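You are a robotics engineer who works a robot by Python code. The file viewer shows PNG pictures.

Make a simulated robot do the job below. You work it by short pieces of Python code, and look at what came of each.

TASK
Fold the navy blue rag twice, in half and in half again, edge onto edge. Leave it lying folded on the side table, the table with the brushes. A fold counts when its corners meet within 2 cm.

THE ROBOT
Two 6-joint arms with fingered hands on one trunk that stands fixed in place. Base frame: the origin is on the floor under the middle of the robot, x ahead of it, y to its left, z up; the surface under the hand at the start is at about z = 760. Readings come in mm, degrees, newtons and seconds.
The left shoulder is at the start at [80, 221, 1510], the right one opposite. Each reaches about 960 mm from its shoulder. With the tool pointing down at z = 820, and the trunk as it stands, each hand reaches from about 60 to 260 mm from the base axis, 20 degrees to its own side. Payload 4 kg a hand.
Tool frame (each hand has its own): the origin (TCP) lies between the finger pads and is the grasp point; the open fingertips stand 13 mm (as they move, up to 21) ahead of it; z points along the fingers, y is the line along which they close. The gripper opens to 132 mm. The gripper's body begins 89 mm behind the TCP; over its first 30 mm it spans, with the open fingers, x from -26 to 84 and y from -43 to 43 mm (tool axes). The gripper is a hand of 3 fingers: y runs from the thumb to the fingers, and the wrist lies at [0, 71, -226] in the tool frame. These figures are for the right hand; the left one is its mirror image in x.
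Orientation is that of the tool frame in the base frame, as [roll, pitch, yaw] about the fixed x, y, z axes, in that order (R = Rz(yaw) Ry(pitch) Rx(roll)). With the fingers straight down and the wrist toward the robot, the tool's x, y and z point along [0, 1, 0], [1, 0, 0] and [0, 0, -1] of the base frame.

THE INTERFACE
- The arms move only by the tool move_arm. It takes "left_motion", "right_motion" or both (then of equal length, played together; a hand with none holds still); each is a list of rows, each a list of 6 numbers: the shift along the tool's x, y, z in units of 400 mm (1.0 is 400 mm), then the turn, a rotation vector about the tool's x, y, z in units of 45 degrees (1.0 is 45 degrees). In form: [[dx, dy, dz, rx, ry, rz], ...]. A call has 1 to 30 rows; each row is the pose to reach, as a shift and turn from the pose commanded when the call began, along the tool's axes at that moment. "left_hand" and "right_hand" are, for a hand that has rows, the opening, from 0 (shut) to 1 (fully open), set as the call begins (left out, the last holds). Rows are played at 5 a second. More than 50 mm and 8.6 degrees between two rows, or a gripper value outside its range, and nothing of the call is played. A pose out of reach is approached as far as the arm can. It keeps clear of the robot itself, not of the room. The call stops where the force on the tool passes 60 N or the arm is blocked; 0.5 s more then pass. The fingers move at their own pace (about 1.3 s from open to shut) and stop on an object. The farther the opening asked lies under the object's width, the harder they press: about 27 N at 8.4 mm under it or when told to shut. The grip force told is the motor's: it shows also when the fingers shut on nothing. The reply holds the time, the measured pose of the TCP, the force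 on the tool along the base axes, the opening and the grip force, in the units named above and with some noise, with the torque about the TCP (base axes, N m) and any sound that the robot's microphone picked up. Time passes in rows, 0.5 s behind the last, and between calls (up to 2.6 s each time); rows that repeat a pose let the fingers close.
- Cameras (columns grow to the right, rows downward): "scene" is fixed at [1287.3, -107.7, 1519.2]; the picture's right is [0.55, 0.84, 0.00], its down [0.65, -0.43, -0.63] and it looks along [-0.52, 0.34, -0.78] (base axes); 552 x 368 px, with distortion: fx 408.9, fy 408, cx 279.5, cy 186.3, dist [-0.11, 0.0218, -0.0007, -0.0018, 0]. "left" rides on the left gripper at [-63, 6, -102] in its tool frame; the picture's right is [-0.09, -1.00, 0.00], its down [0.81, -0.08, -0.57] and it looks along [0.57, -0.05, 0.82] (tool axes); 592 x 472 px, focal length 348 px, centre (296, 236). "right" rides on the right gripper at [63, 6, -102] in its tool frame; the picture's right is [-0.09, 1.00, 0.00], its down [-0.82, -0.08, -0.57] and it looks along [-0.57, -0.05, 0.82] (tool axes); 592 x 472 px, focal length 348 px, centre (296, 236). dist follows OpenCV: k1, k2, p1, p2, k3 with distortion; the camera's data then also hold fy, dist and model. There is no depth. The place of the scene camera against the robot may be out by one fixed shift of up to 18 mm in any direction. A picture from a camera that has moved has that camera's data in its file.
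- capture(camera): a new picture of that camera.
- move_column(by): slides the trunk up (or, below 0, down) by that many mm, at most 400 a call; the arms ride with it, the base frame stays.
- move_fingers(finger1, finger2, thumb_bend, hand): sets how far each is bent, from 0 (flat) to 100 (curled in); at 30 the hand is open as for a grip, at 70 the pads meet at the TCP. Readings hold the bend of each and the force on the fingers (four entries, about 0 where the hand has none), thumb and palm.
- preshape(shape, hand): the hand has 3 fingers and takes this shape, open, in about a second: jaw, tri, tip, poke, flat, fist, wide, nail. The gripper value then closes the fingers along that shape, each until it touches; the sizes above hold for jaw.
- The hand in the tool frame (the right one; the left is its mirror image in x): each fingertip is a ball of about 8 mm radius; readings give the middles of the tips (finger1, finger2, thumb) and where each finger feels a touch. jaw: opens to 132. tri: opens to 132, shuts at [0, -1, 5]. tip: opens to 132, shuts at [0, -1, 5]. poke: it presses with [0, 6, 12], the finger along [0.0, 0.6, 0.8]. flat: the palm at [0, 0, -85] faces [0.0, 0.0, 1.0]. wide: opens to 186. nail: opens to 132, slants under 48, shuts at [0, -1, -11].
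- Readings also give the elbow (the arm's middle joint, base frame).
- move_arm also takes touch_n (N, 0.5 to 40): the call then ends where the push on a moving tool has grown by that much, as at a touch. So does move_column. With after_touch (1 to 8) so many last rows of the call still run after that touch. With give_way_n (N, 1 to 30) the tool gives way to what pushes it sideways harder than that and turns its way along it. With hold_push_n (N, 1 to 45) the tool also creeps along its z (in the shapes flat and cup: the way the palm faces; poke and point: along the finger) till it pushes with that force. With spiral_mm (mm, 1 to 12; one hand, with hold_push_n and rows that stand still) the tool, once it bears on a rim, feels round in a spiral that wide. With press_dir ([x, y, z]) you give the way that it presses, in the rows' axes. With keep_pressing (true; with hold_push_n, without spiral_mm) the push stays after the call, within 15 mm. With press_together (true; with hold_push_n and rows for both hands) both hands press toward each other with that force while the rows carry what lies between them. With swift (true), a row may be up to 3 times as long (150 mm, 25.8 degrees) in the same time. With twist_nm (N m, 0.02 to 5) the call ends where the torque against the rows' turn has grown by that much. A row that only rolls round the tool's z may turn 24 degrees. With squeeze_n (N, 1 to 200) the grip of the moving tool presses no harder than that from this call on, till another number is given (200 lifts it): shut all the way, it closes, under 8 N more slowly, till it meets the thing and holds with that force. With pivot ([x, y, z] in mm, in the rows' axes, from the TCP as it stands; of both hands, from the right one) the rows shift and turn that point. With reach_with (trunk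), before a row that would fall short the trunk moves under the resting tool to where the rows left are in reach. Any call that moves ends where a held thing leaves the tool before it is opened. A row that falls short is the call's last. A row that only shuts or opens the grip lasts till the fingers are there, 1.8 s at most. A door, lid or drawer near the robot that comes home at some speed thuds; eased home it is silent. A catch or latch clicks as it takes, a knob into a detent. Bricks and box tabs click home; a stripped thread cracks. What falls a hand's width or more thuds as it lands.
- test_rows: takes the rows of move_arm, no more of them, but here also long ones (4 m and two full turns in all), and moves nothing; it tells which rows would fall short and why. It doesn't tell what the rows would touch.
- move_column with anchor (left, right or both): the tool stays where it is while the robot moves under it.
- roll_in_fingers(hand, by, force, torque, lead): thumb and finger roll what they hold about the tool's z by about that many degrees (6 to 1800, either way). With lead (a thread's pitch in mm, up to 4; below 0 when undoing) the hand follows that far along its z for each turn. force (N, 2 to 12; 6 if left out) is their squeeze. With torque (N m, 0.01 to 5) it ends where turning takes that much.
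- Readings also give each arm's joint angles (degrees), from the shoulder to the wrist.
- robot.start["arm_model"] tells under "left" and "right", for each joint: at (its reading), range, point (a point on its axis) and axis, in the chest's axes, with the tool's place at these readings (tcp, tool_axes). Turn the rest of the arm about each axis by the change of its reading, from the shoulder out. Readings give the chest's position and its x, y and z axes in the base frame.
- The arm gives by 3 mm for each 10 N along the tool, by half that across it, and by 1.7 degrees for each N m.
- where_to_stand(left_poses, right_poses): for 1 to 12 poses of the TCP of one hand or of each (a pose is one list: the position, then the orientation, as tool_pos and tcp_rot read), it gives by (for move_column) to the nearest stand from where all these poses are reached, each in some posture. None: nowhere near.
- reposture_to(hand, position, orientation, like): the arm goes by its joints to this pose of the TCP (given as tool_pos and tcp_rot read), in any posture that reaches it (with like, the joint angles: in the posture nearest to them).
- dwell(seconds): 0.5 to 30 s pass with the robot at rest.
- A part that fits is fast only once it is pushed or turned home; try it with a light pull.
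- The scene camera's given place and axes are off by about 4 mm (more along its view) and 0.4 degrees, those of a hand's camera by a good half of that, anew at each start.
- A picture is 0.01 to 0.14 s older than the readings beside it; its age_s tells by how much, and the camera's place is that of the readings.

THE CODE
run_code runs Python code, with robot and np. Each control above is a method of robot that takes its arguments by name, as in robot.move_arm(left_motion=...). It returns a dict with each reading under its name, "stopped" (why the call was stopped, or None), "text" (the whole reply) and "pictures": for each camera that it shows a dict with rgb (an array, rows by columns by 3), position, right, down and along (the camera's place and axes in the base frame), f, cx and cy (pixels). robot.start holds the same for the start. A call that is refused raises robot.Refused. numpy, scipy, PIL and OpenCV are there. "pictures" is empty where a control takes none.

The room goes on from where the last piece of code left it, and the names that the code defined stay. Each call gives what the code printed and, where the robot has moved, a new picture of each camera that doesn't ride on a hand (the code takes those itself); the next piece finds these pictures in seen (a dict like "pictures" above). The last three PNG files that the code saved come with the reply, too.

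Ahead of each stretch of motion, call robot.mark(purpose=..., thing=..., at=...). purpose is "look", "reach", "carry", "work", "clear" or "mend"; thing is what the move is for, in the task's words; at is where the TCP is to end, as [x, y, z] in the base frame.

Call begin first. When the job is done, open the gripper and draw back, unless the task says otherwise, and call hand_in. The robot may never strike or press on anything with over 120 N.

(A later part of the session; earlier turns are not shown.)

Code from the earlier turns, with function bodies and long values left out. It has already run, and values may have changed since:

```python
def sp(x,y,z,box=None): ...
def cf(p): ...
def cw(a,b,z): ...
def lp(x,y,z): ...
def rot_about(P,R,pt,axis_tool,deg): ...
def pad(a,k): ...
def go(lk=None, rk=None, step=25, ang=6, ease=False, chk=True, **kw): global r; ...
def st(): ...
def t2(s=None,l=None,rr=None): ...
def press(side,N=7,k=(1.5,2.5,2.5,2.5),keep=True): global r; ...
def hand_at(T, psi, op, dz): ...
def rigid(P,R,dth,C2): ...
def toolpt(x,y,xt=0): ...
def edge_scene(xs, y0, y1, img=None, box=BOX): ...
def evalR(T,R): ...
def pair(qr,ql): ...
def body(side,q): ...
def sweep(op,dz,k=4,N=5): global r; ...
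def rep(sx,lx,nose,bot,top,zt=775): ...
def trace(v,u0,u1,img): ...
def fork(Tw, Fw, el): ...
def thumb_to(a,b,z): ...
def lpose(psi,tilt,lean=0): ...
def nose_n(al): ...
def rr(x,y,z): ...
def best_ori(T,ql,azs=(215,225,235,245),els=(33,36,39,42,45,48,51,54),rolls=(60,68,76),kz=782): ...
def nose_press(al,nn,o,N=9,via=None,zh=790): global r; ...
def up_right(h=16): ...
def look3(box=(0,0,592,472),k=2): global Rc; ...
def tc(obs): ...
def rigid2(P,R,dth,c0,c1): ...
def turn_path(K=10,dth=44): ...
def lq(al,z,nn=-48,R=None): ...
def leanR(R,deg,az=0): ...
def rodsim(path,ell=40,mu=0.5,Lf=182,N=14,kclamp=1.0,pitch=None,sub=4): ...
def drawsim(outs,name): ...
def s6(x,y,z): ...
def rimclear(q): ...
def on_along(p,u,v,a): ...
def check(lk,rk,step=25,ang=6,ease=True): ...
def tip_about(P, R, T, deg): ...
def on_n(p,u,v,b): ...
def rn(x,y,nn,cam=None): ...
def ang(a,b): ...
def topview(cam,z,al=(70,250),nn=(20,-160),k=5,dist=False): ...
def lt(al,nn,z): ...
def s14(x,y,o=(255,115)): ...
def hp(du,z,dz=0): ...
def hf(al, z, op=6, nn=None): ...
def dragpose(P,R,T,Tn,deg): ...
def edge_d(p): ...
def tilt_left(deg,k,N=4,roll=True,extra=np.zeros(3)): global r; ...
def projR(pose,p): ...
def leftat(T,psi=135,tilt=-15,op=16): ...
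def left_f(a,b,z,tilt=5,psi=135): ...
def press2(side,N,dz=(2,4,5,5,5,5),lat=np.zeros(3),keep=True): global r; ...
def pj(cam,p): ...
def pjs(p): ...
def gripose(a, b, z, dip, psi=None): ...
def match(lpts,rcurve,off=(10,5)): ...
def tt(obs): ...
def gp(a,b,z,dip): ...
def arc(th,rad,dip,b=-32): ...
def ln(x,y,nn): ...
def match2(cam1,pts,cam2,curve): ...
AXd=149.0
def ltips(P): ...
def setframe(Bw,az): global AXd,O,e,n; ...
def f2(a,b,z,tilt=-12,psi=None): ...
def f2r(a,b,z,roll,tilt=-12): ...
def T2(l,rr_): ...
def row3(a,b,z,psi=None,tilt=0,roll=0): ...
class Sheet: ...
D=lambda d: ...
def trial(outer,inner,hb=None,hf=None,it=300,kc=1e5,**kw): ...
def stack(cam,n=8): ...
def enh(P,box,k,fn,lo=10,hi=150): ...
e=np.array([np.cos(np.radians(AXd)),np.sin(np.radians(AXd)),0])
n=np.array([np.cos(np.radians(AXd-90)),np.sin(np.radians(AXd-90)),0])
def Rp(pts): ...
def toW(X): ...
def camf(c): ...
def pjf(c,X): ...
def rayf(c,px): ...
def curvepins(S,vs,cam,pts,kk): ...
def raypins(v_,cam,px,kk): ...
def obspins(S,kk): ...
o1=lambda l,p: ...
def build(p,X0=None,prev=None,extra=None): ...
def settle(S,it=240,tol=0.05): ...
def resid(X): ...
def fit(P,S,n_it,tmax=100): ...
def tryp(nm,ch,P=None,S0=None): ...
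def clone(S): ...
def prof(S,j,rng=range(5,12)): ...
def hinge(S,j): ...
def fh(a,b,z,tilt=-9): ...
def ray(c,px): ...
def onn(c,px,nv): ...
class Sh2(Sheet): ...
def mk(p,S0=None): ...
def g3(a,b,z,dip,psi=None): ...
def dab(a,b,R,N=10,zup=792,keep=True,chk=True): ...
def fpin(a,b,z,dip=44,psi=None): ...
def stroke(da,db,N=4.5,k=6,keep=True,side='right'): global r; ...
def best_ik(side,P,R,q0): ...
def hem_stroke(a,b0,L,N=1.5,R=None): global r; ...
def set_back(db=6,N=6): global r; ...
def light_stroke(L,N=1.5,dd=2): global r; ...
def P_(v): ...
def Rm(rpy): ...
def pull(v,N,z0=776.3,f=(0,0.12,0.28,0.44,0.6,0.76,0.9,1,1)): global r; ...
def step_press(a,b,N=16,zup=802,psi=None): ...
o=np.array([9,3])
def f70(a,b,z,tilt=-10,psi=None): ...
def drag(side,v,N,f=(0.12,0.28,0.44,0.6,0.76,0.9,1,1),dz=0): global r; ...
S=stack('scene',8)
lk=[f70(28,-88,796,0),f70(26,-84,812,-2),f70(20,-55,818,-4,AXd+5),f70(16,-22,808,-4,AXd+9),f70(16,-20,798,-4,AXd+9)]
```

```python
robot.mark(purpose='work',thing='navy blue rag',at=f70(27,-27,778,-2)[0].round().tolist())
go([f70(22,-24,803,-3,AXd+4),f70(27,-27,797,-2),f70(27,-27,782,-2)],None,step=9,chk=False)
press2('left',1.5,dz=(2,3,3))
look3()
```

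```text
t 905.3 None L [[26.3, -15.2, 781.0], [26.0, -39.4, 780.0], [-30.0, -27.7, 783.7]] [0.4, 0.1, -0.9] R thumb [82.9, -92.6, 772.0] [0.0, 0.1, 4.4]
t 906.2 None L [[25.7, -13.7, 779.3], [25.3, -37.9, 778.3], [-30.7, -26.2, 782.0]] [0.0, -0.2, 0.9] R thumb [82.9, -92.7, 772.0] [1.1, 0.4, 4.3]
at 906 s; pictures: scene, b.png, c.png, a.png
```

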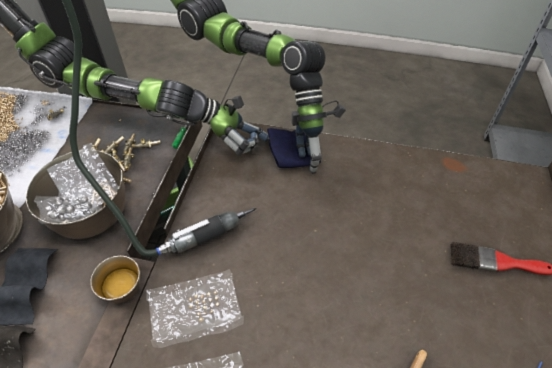

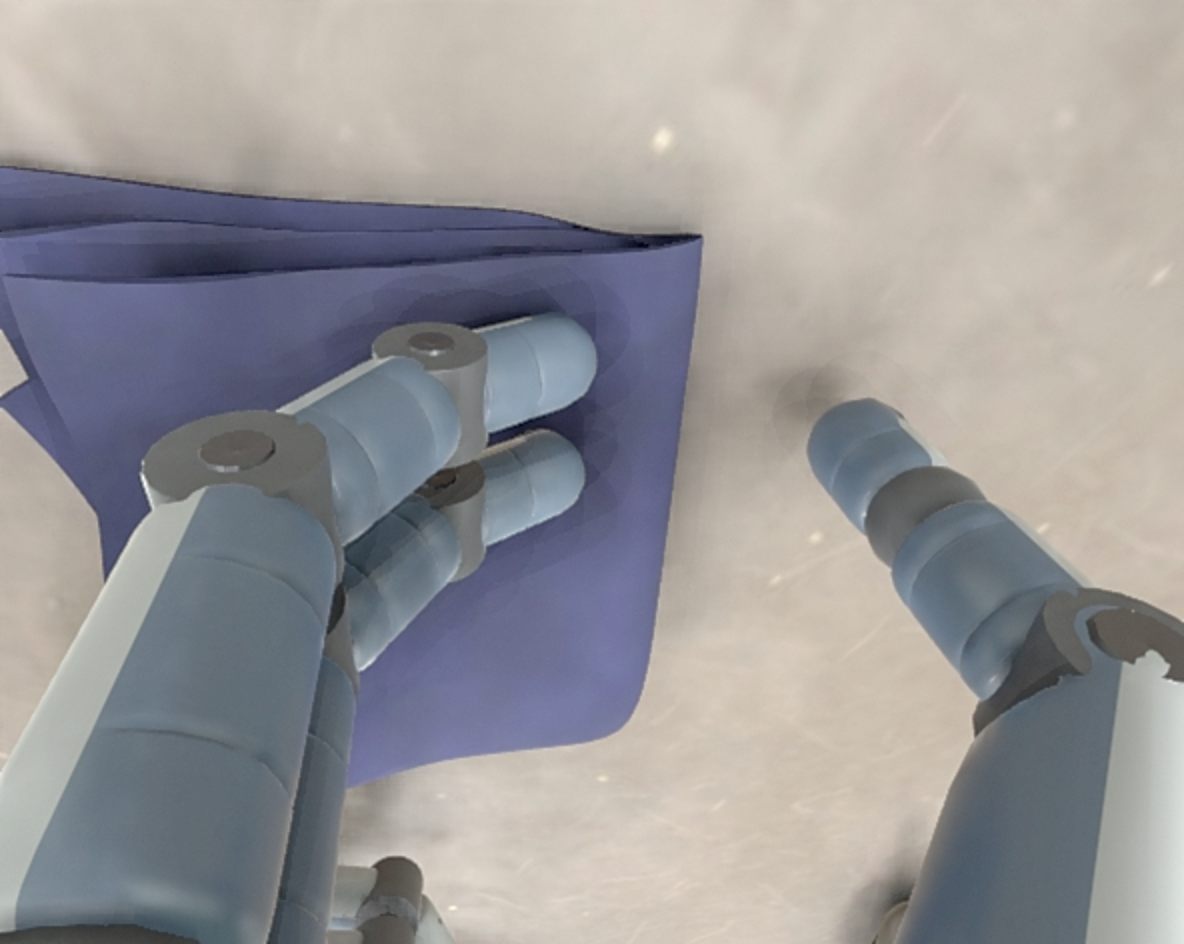

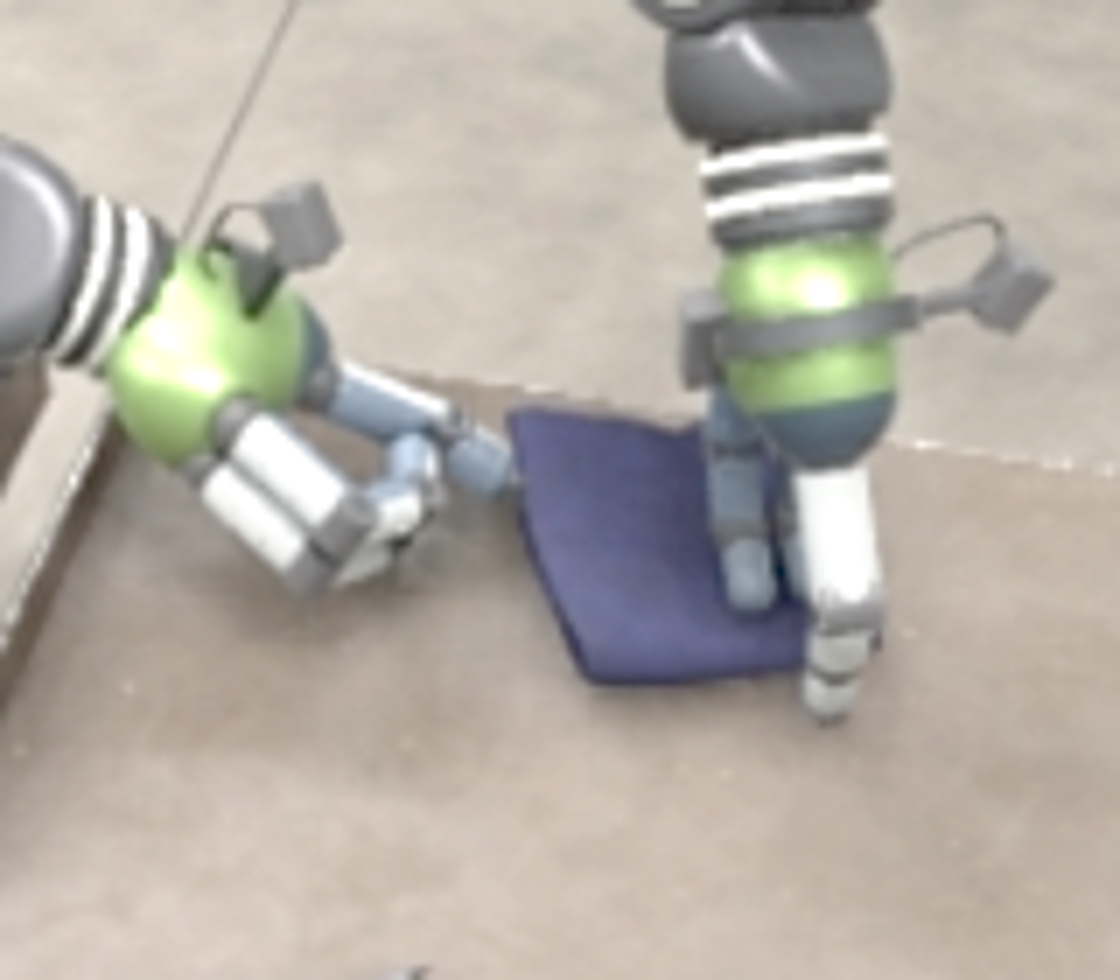

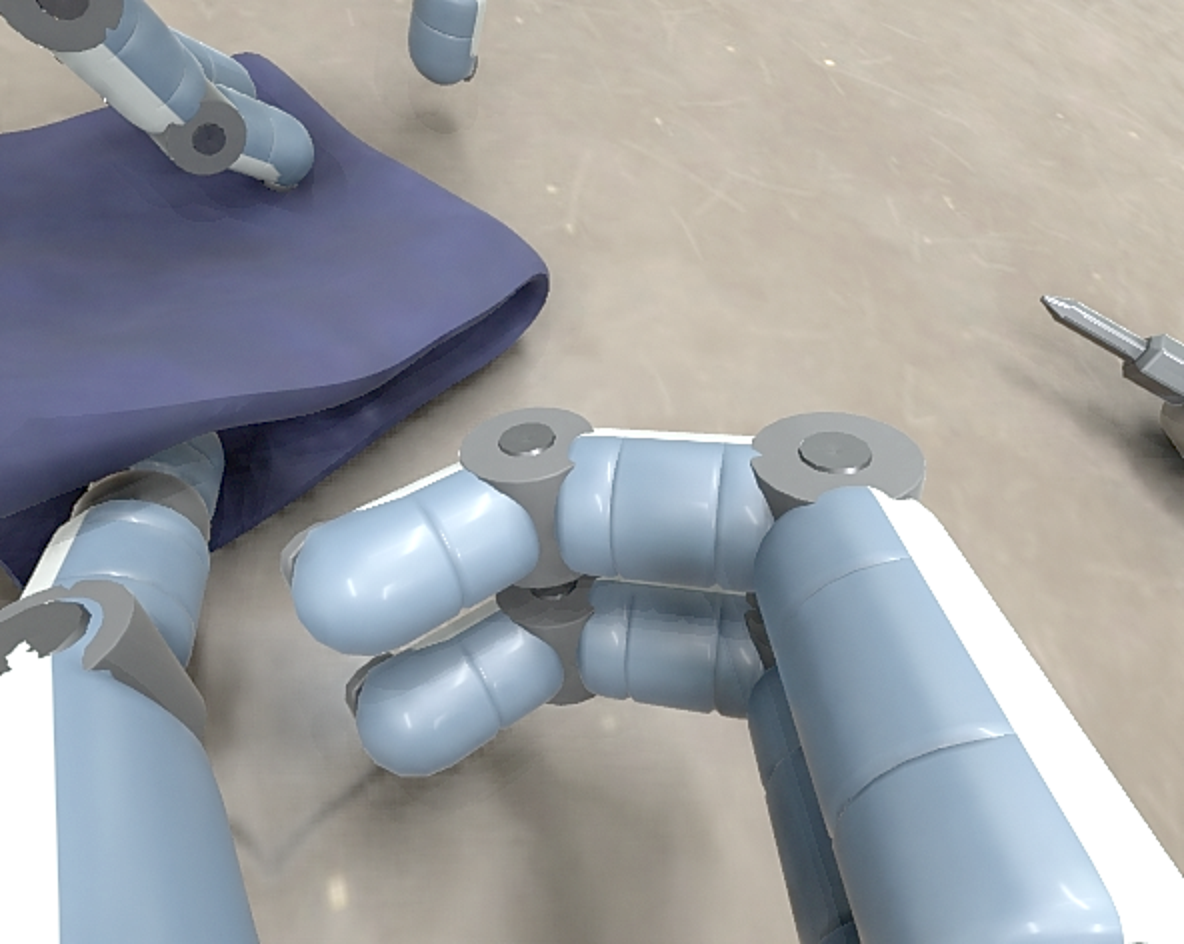

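```python
print('before: B',lp(0,167,763),lp(250,195,763),'nose',lp(702,237,765),'C',lp(6,275,785),'D',lp(0,400,770))
robot.mark(purpose='work',thing='navy blue rag',at=f70(0,-27,778,-2)[0].round().tolist())
drag('left',-14*e,1.5,dz=0)
look3()
```

```text
before: B [115.    3.3 763. ] [ 76.4   2.2 763. ] nose [  0.5   2.2 765. ] C [103.9  -5.7 785. ] D [125.3 -36.3 770. ]
t 908.1 None L [[12.6, -14.0, 777.6], [12.3, -38.2, 776.6], [-43.7, -26.5, 780.3]] [-0.6, 0.0, 1.6] R thumb [82.8, -92.7, 772.0] [-0.1, 1.7, 4.0]
at 908 s; pictures: scene, b.png, c.png, a.png
```

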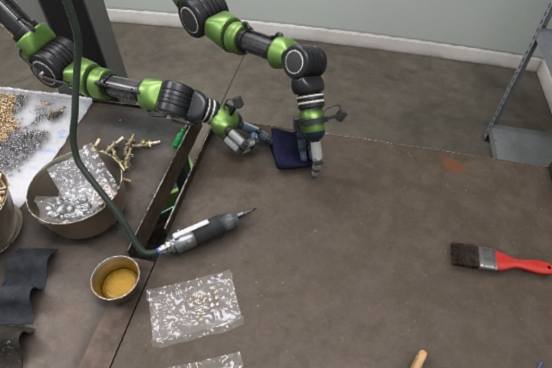

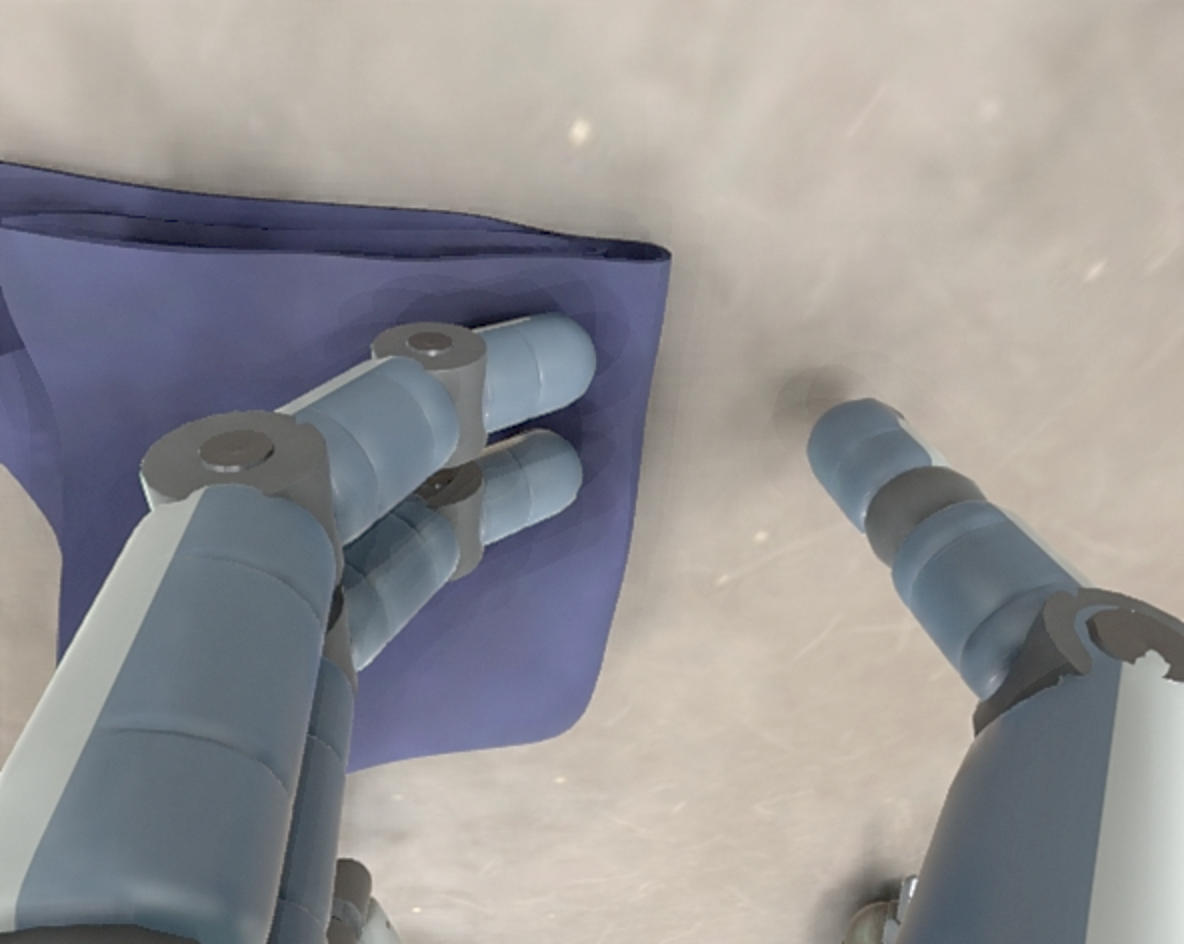

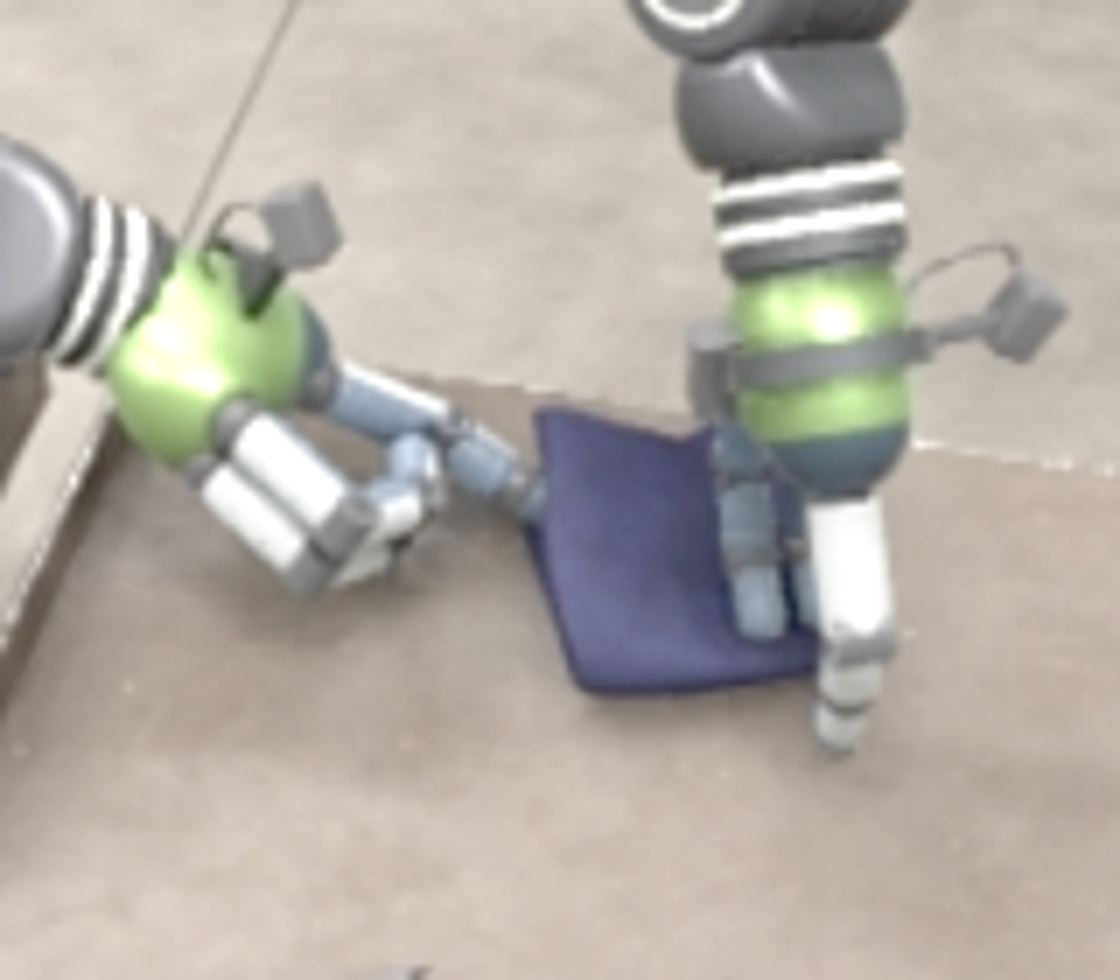

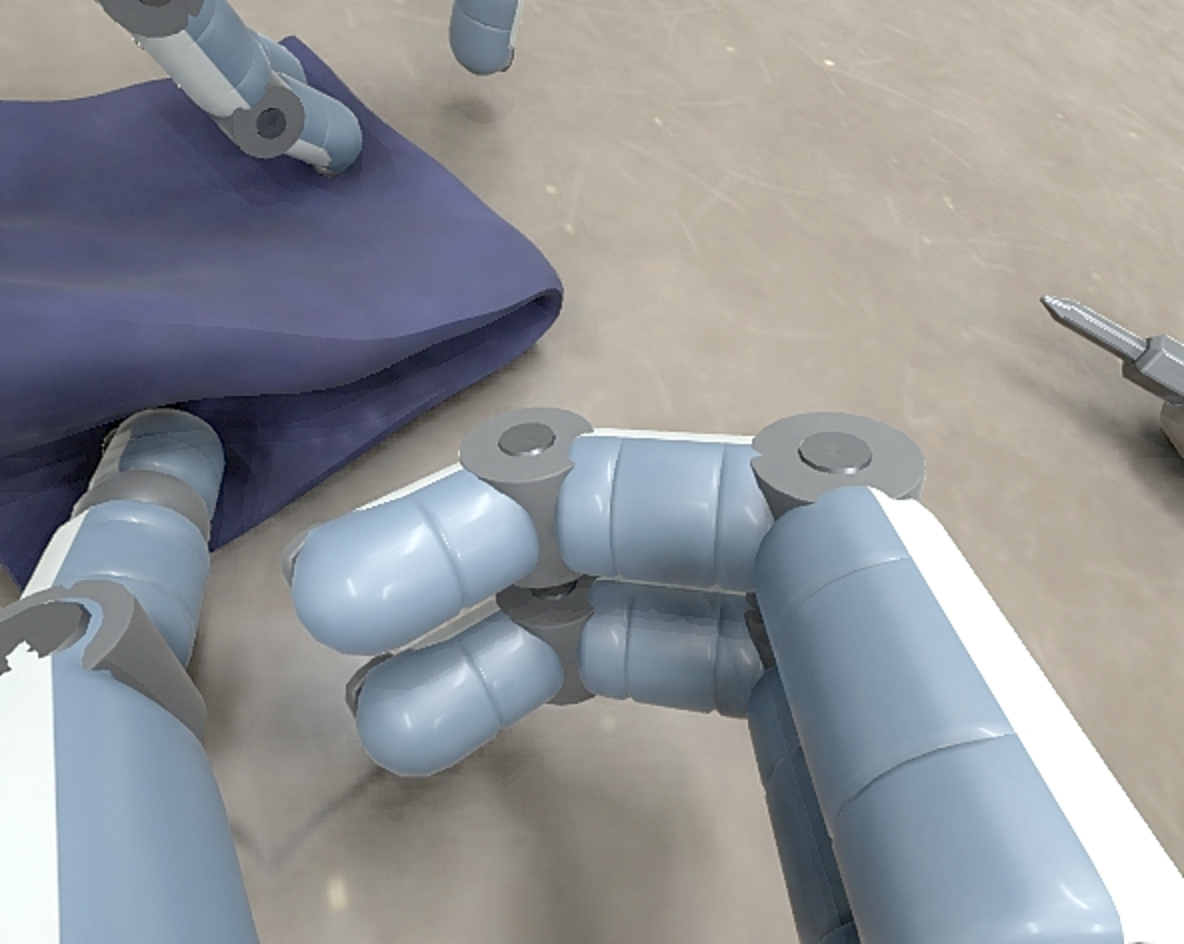

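```python
print('now: Bbump',lp(480,215,763),'nose',lp(670,256,767),'inner',lp(607,253,768))
drag('left',-12*e,1.5,dz=0)
look3()
```

```text
now: Bbump [ 25.3   1.8 763. ] nose [ -7.1  -1.2 767. ] inner [  3.7  -1.2 768. ]
t 909.9 None L [[-1.1, -15.8, 775.5], [-1.4, -40.0, 774.5], [-57.4, -28.3, 778.2]] [0.0, 1.1, 0.0] R thumb [82.9, -92.6, 772.0] [0.6, -0.1, 3.8]
at 910 s; pictures: scene, b.png, c.png, a.png
```

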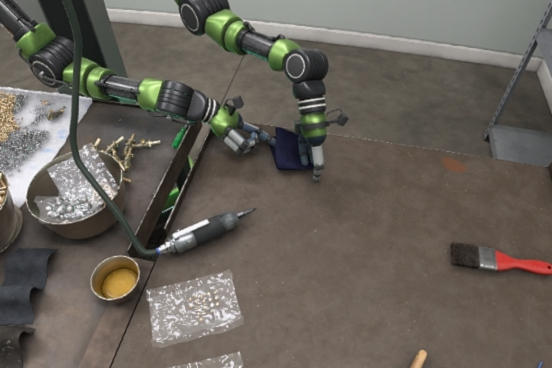

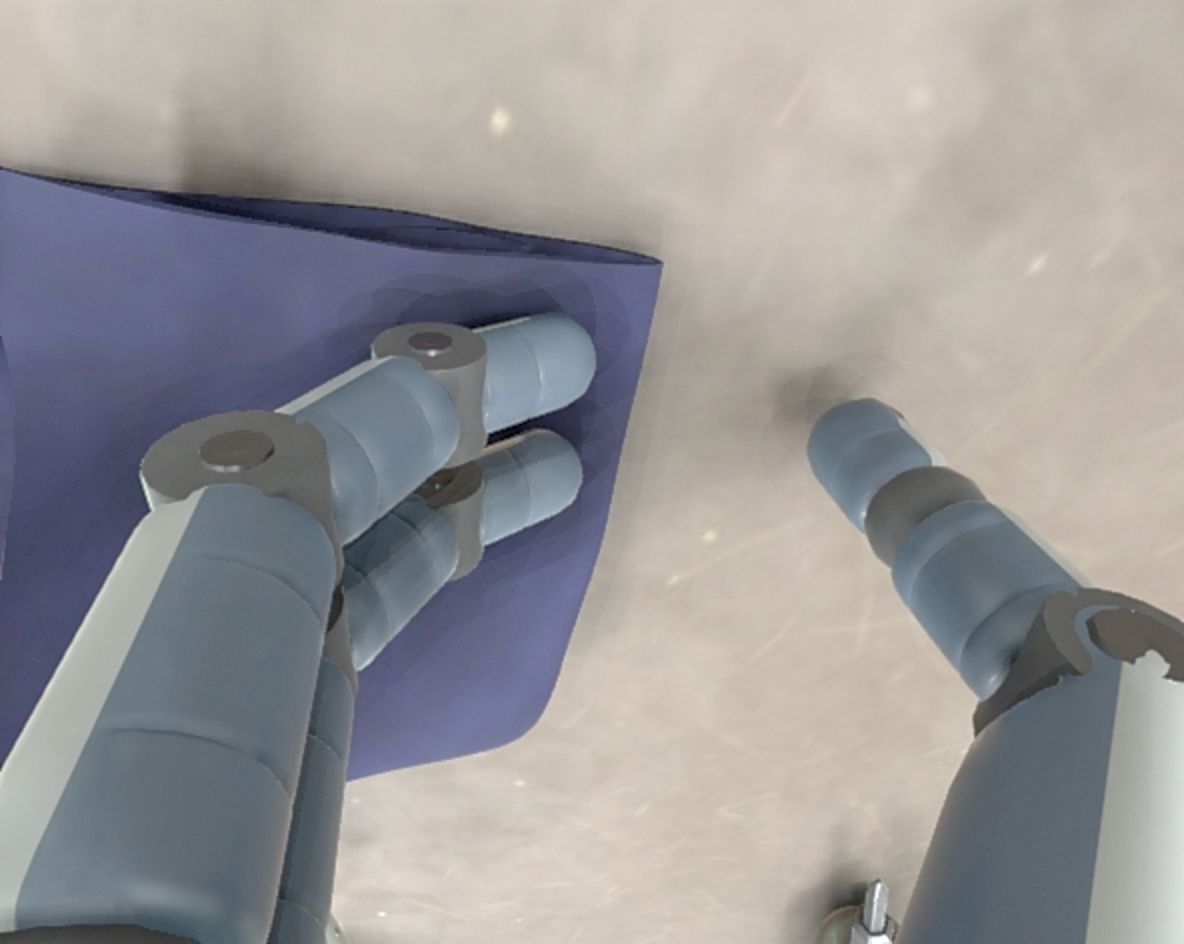

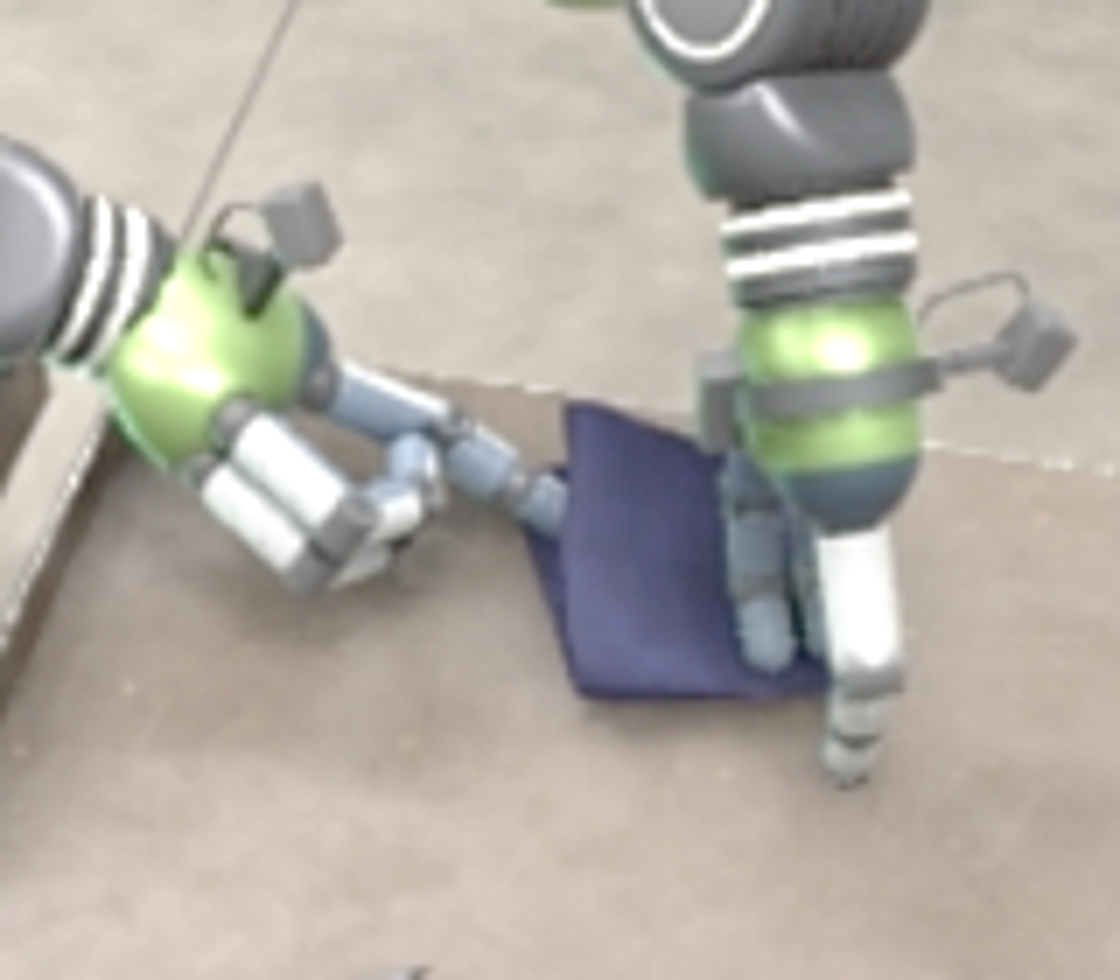

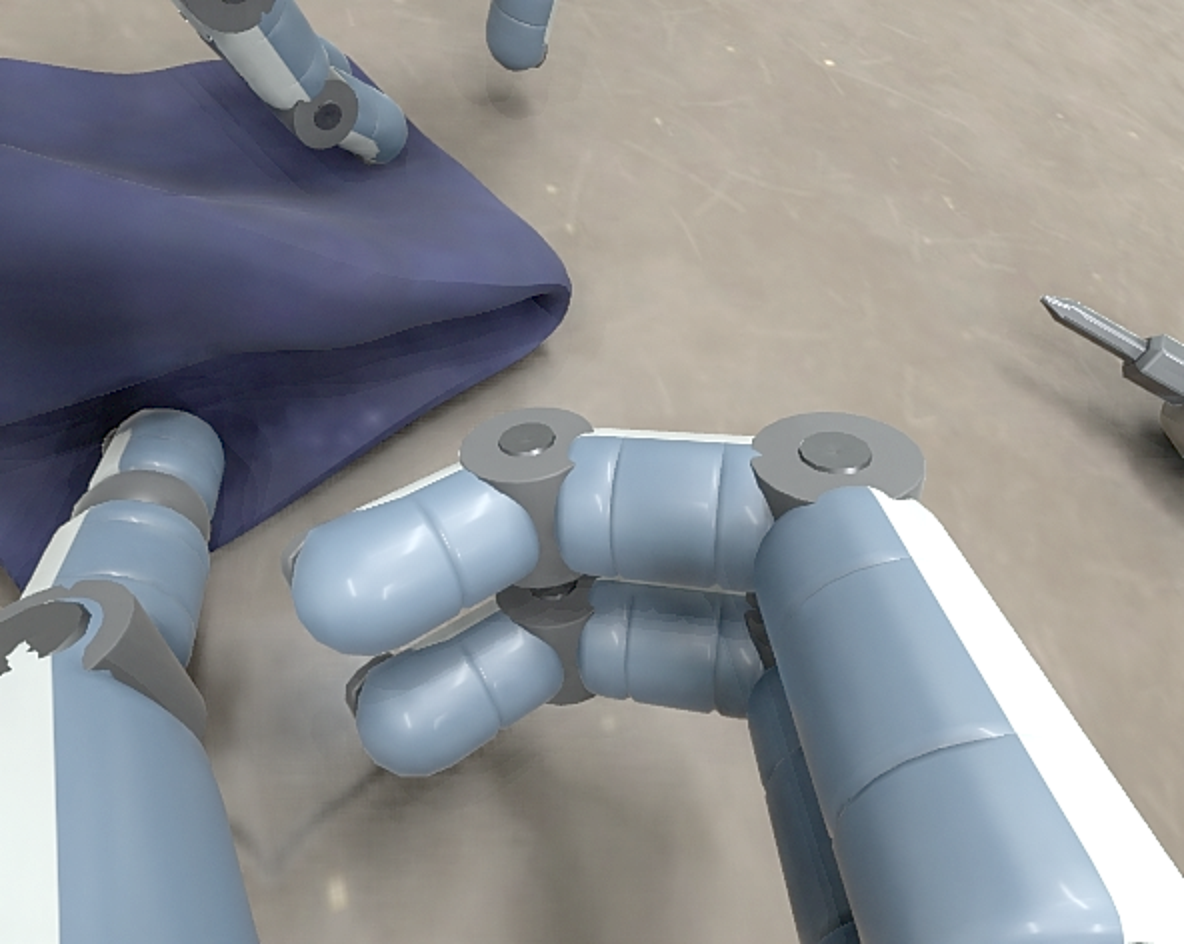

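```python
print('now: Bbump',lp(405,211,763),'nose',lp(662,263,764))
robot.mark(purpose='work',thing='navy blue rag',at=f70(26,-27,778,-2)[0].round().tolist())
drag('left',28*e+1.5*n,1.3,dz=0,f=(0.06,0.15,0.25,0.35,0.45,0.55,0.65,0.75,0.85,0.94,1,1))
look3()
```

```text
now: Bbump [ 25.7   1.  763. ] nose [-18.   -3.8 764. ]
t 912.6 None L [[26.8, -13.2, 774.8], [26.7, -37.3, 775.6], [-28.5, -25.4, 778.3]] [0.7, -0.3, 2.0] R thumb [83.0, -92.7, 772.0] [-0.4, 0.4, 4.1]
at 913 s; pictures: scene, b.png, c.png, a.png
```

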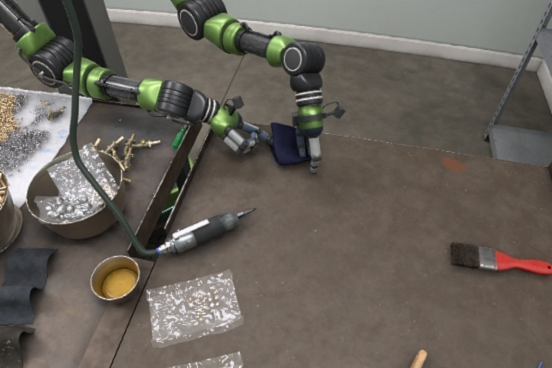

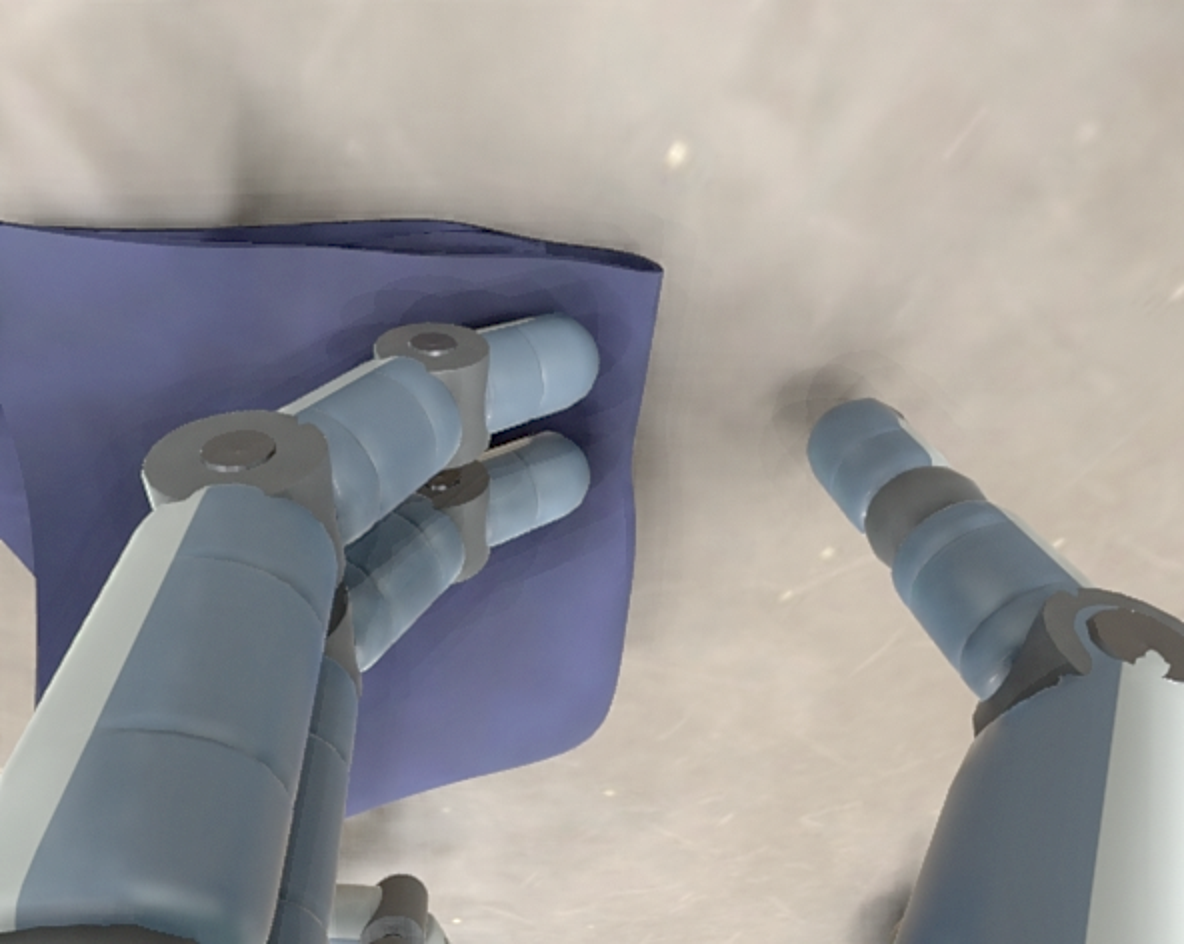

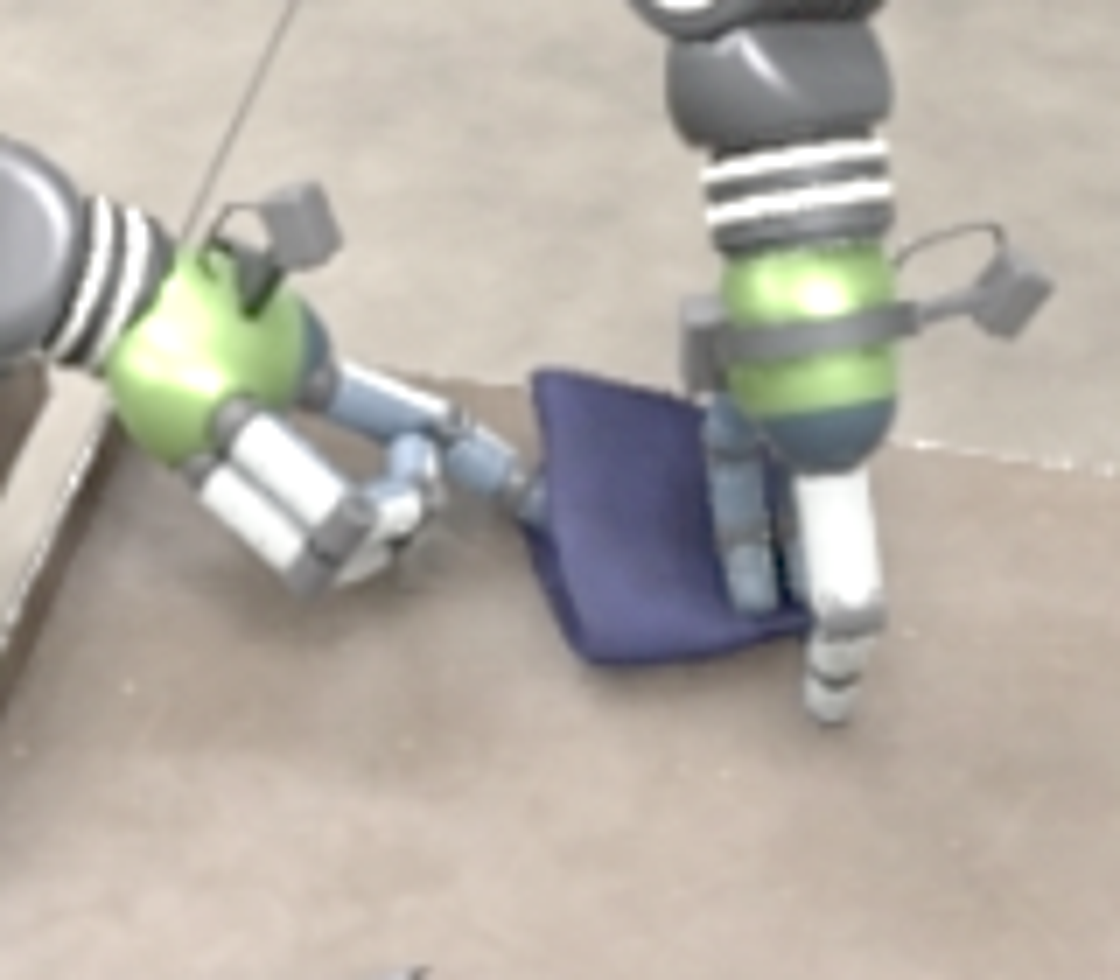

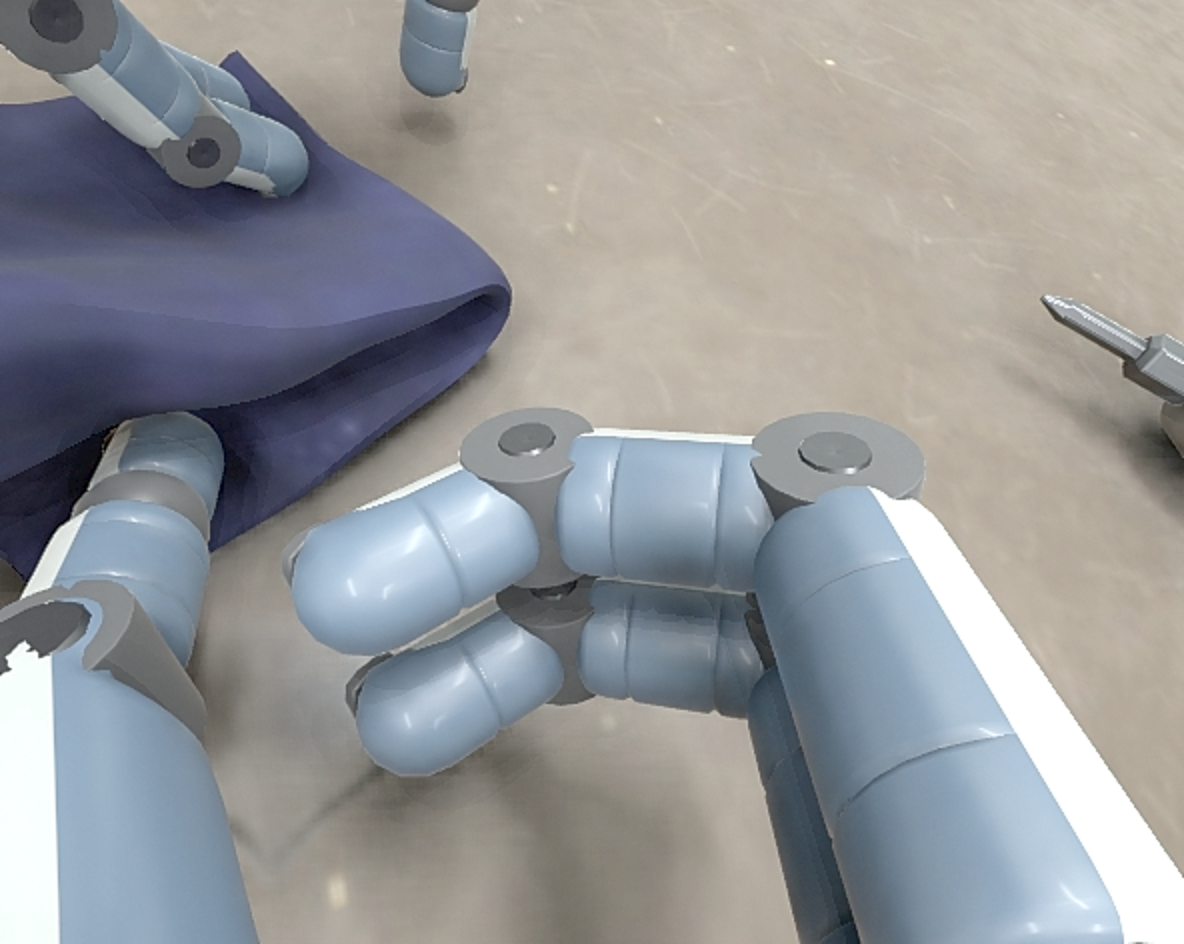

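```python
robot.mark(purpose='mend',thing='navy blue rag',at=f70(5,-27,776,-2)[0].round().tolist())
drag('left',-21*e-1*n,1.3,dz=0)
go([f70(5,-26,792,-2),f70(8,-26,806,-2),f70(24,-27,818,-2),f70(42,-27,822,-2)],None,step=14,chk=False)
look3()
```

```text
t 914.5 None L [[6.7, -13.4, 773.5], [6.3, -36.6, 773.3], [-49.7, -25.4, 776.6]] [-0.1, 1.0, 1.8] R thumb [82.9, -92.7, 772.0] [-0.5, 1.0, 4.9]
t 916.1 None L [[43.2, -16.8, 822.1], [42.8, -40.0, 821.9], [-13.2, -28.8, 825.3]] [0.3, 0.4, -0.8] R thumb [82.9, -92.7, 772.0] [0.1, 0.1, 5.2]
at 916 s; pictures: scene, b.png, c.png, a.png
```

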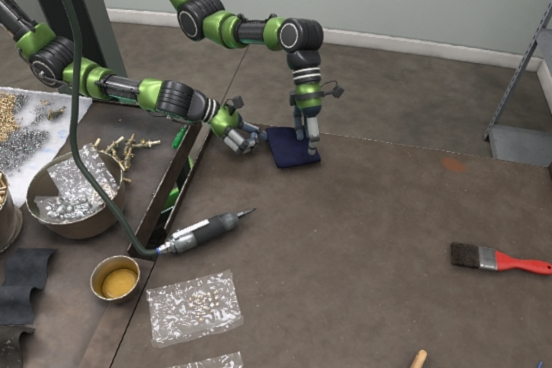

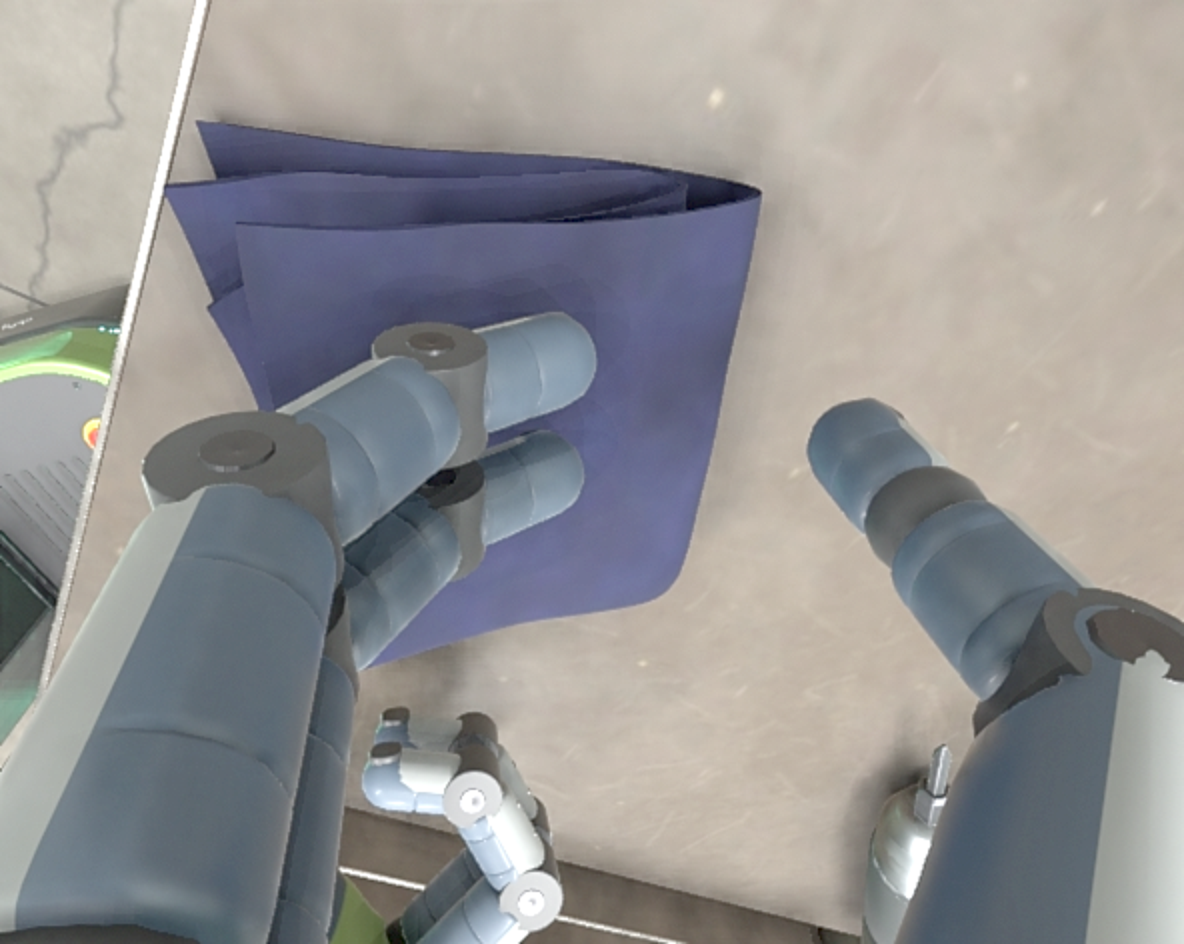

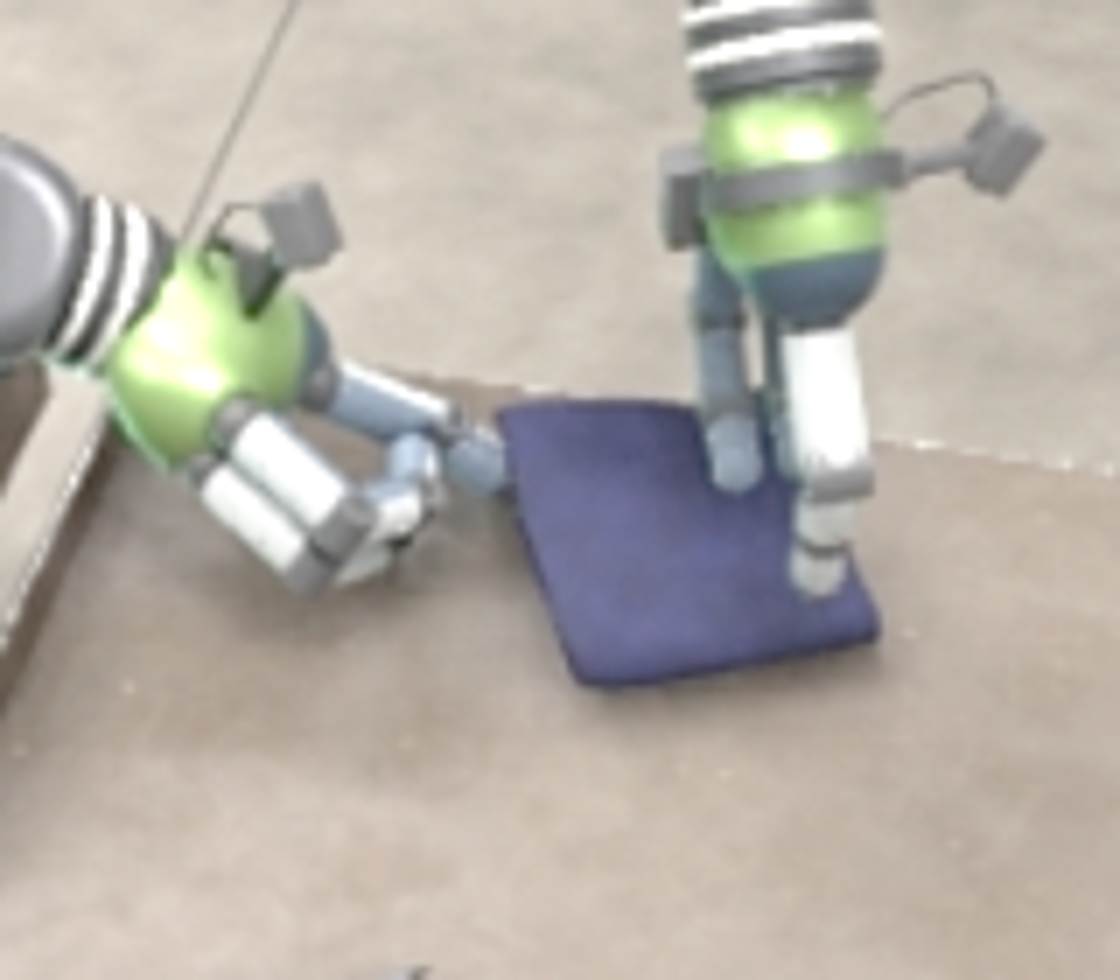

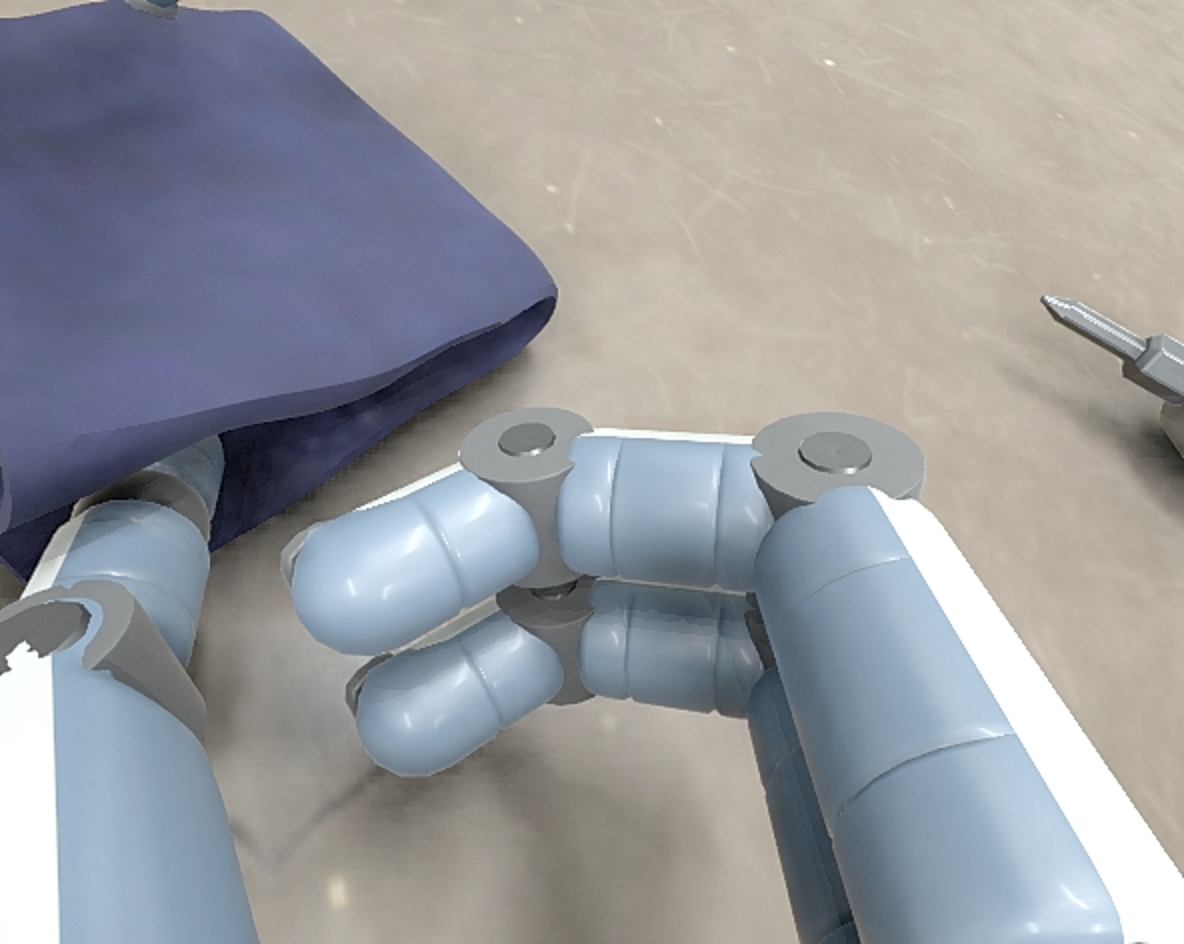

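```python
match([(400,229),(500,224),(600,219),(660,213),(720,203)],[(0,19),(60,17),(125,10),(190,10),(255,11),(270,20)],off=o)
print('B',lp(198,122,765),'A',lp(166,186,769),'D',lp(208,307,769),[lp(237,223,z).tolist() for z in (775,785,795,805)])
print('nose',lp(761,193,770),t2(s=(879,632),l=(761,193)),'inner',lp(686,188,768))
print('NR',t2(s=(498,412),rr=(2+9,530+3)),'J',t2(s=(583,683),rr=(557+9,298+3)))
print(edge_d(cw(*lp(166,186,769))))
```

```text
(400, 229) [ 70.9  -6.6 797. ] 51.5
(500, 224) [ 52.5  -4.6 795.5] 1.2
(600, 219) [ 33.4  -3.1 792. ] 0.3
(660, 213) [ 21.5  -1.8 789. ] 1.2
(720, 203) [  9.    0.1 785. ] 0.3
B [118.1   2.5 765. ] A [125.9 -10.1 769. ] D [123.1 -37.3 769. ] [[109.9, -14.9, 775.0], [105.6, -11.7, 785.0], [101.3, -8.6, 795.0], [97.0, -5.4, 805.0]]
nose [ -3.3  -0.5 770. ] ([-1.8, 1.5, 776.0], 0.8) inner [ 13.2  -1.3 768. ]
NR ([106.5, -111.3, 806.1], 0.5) J ([-1.3, -104.8, 775.2], 0.0)
6.592091488777274
at 916 s; pictures: none, as the robot has not moved
```

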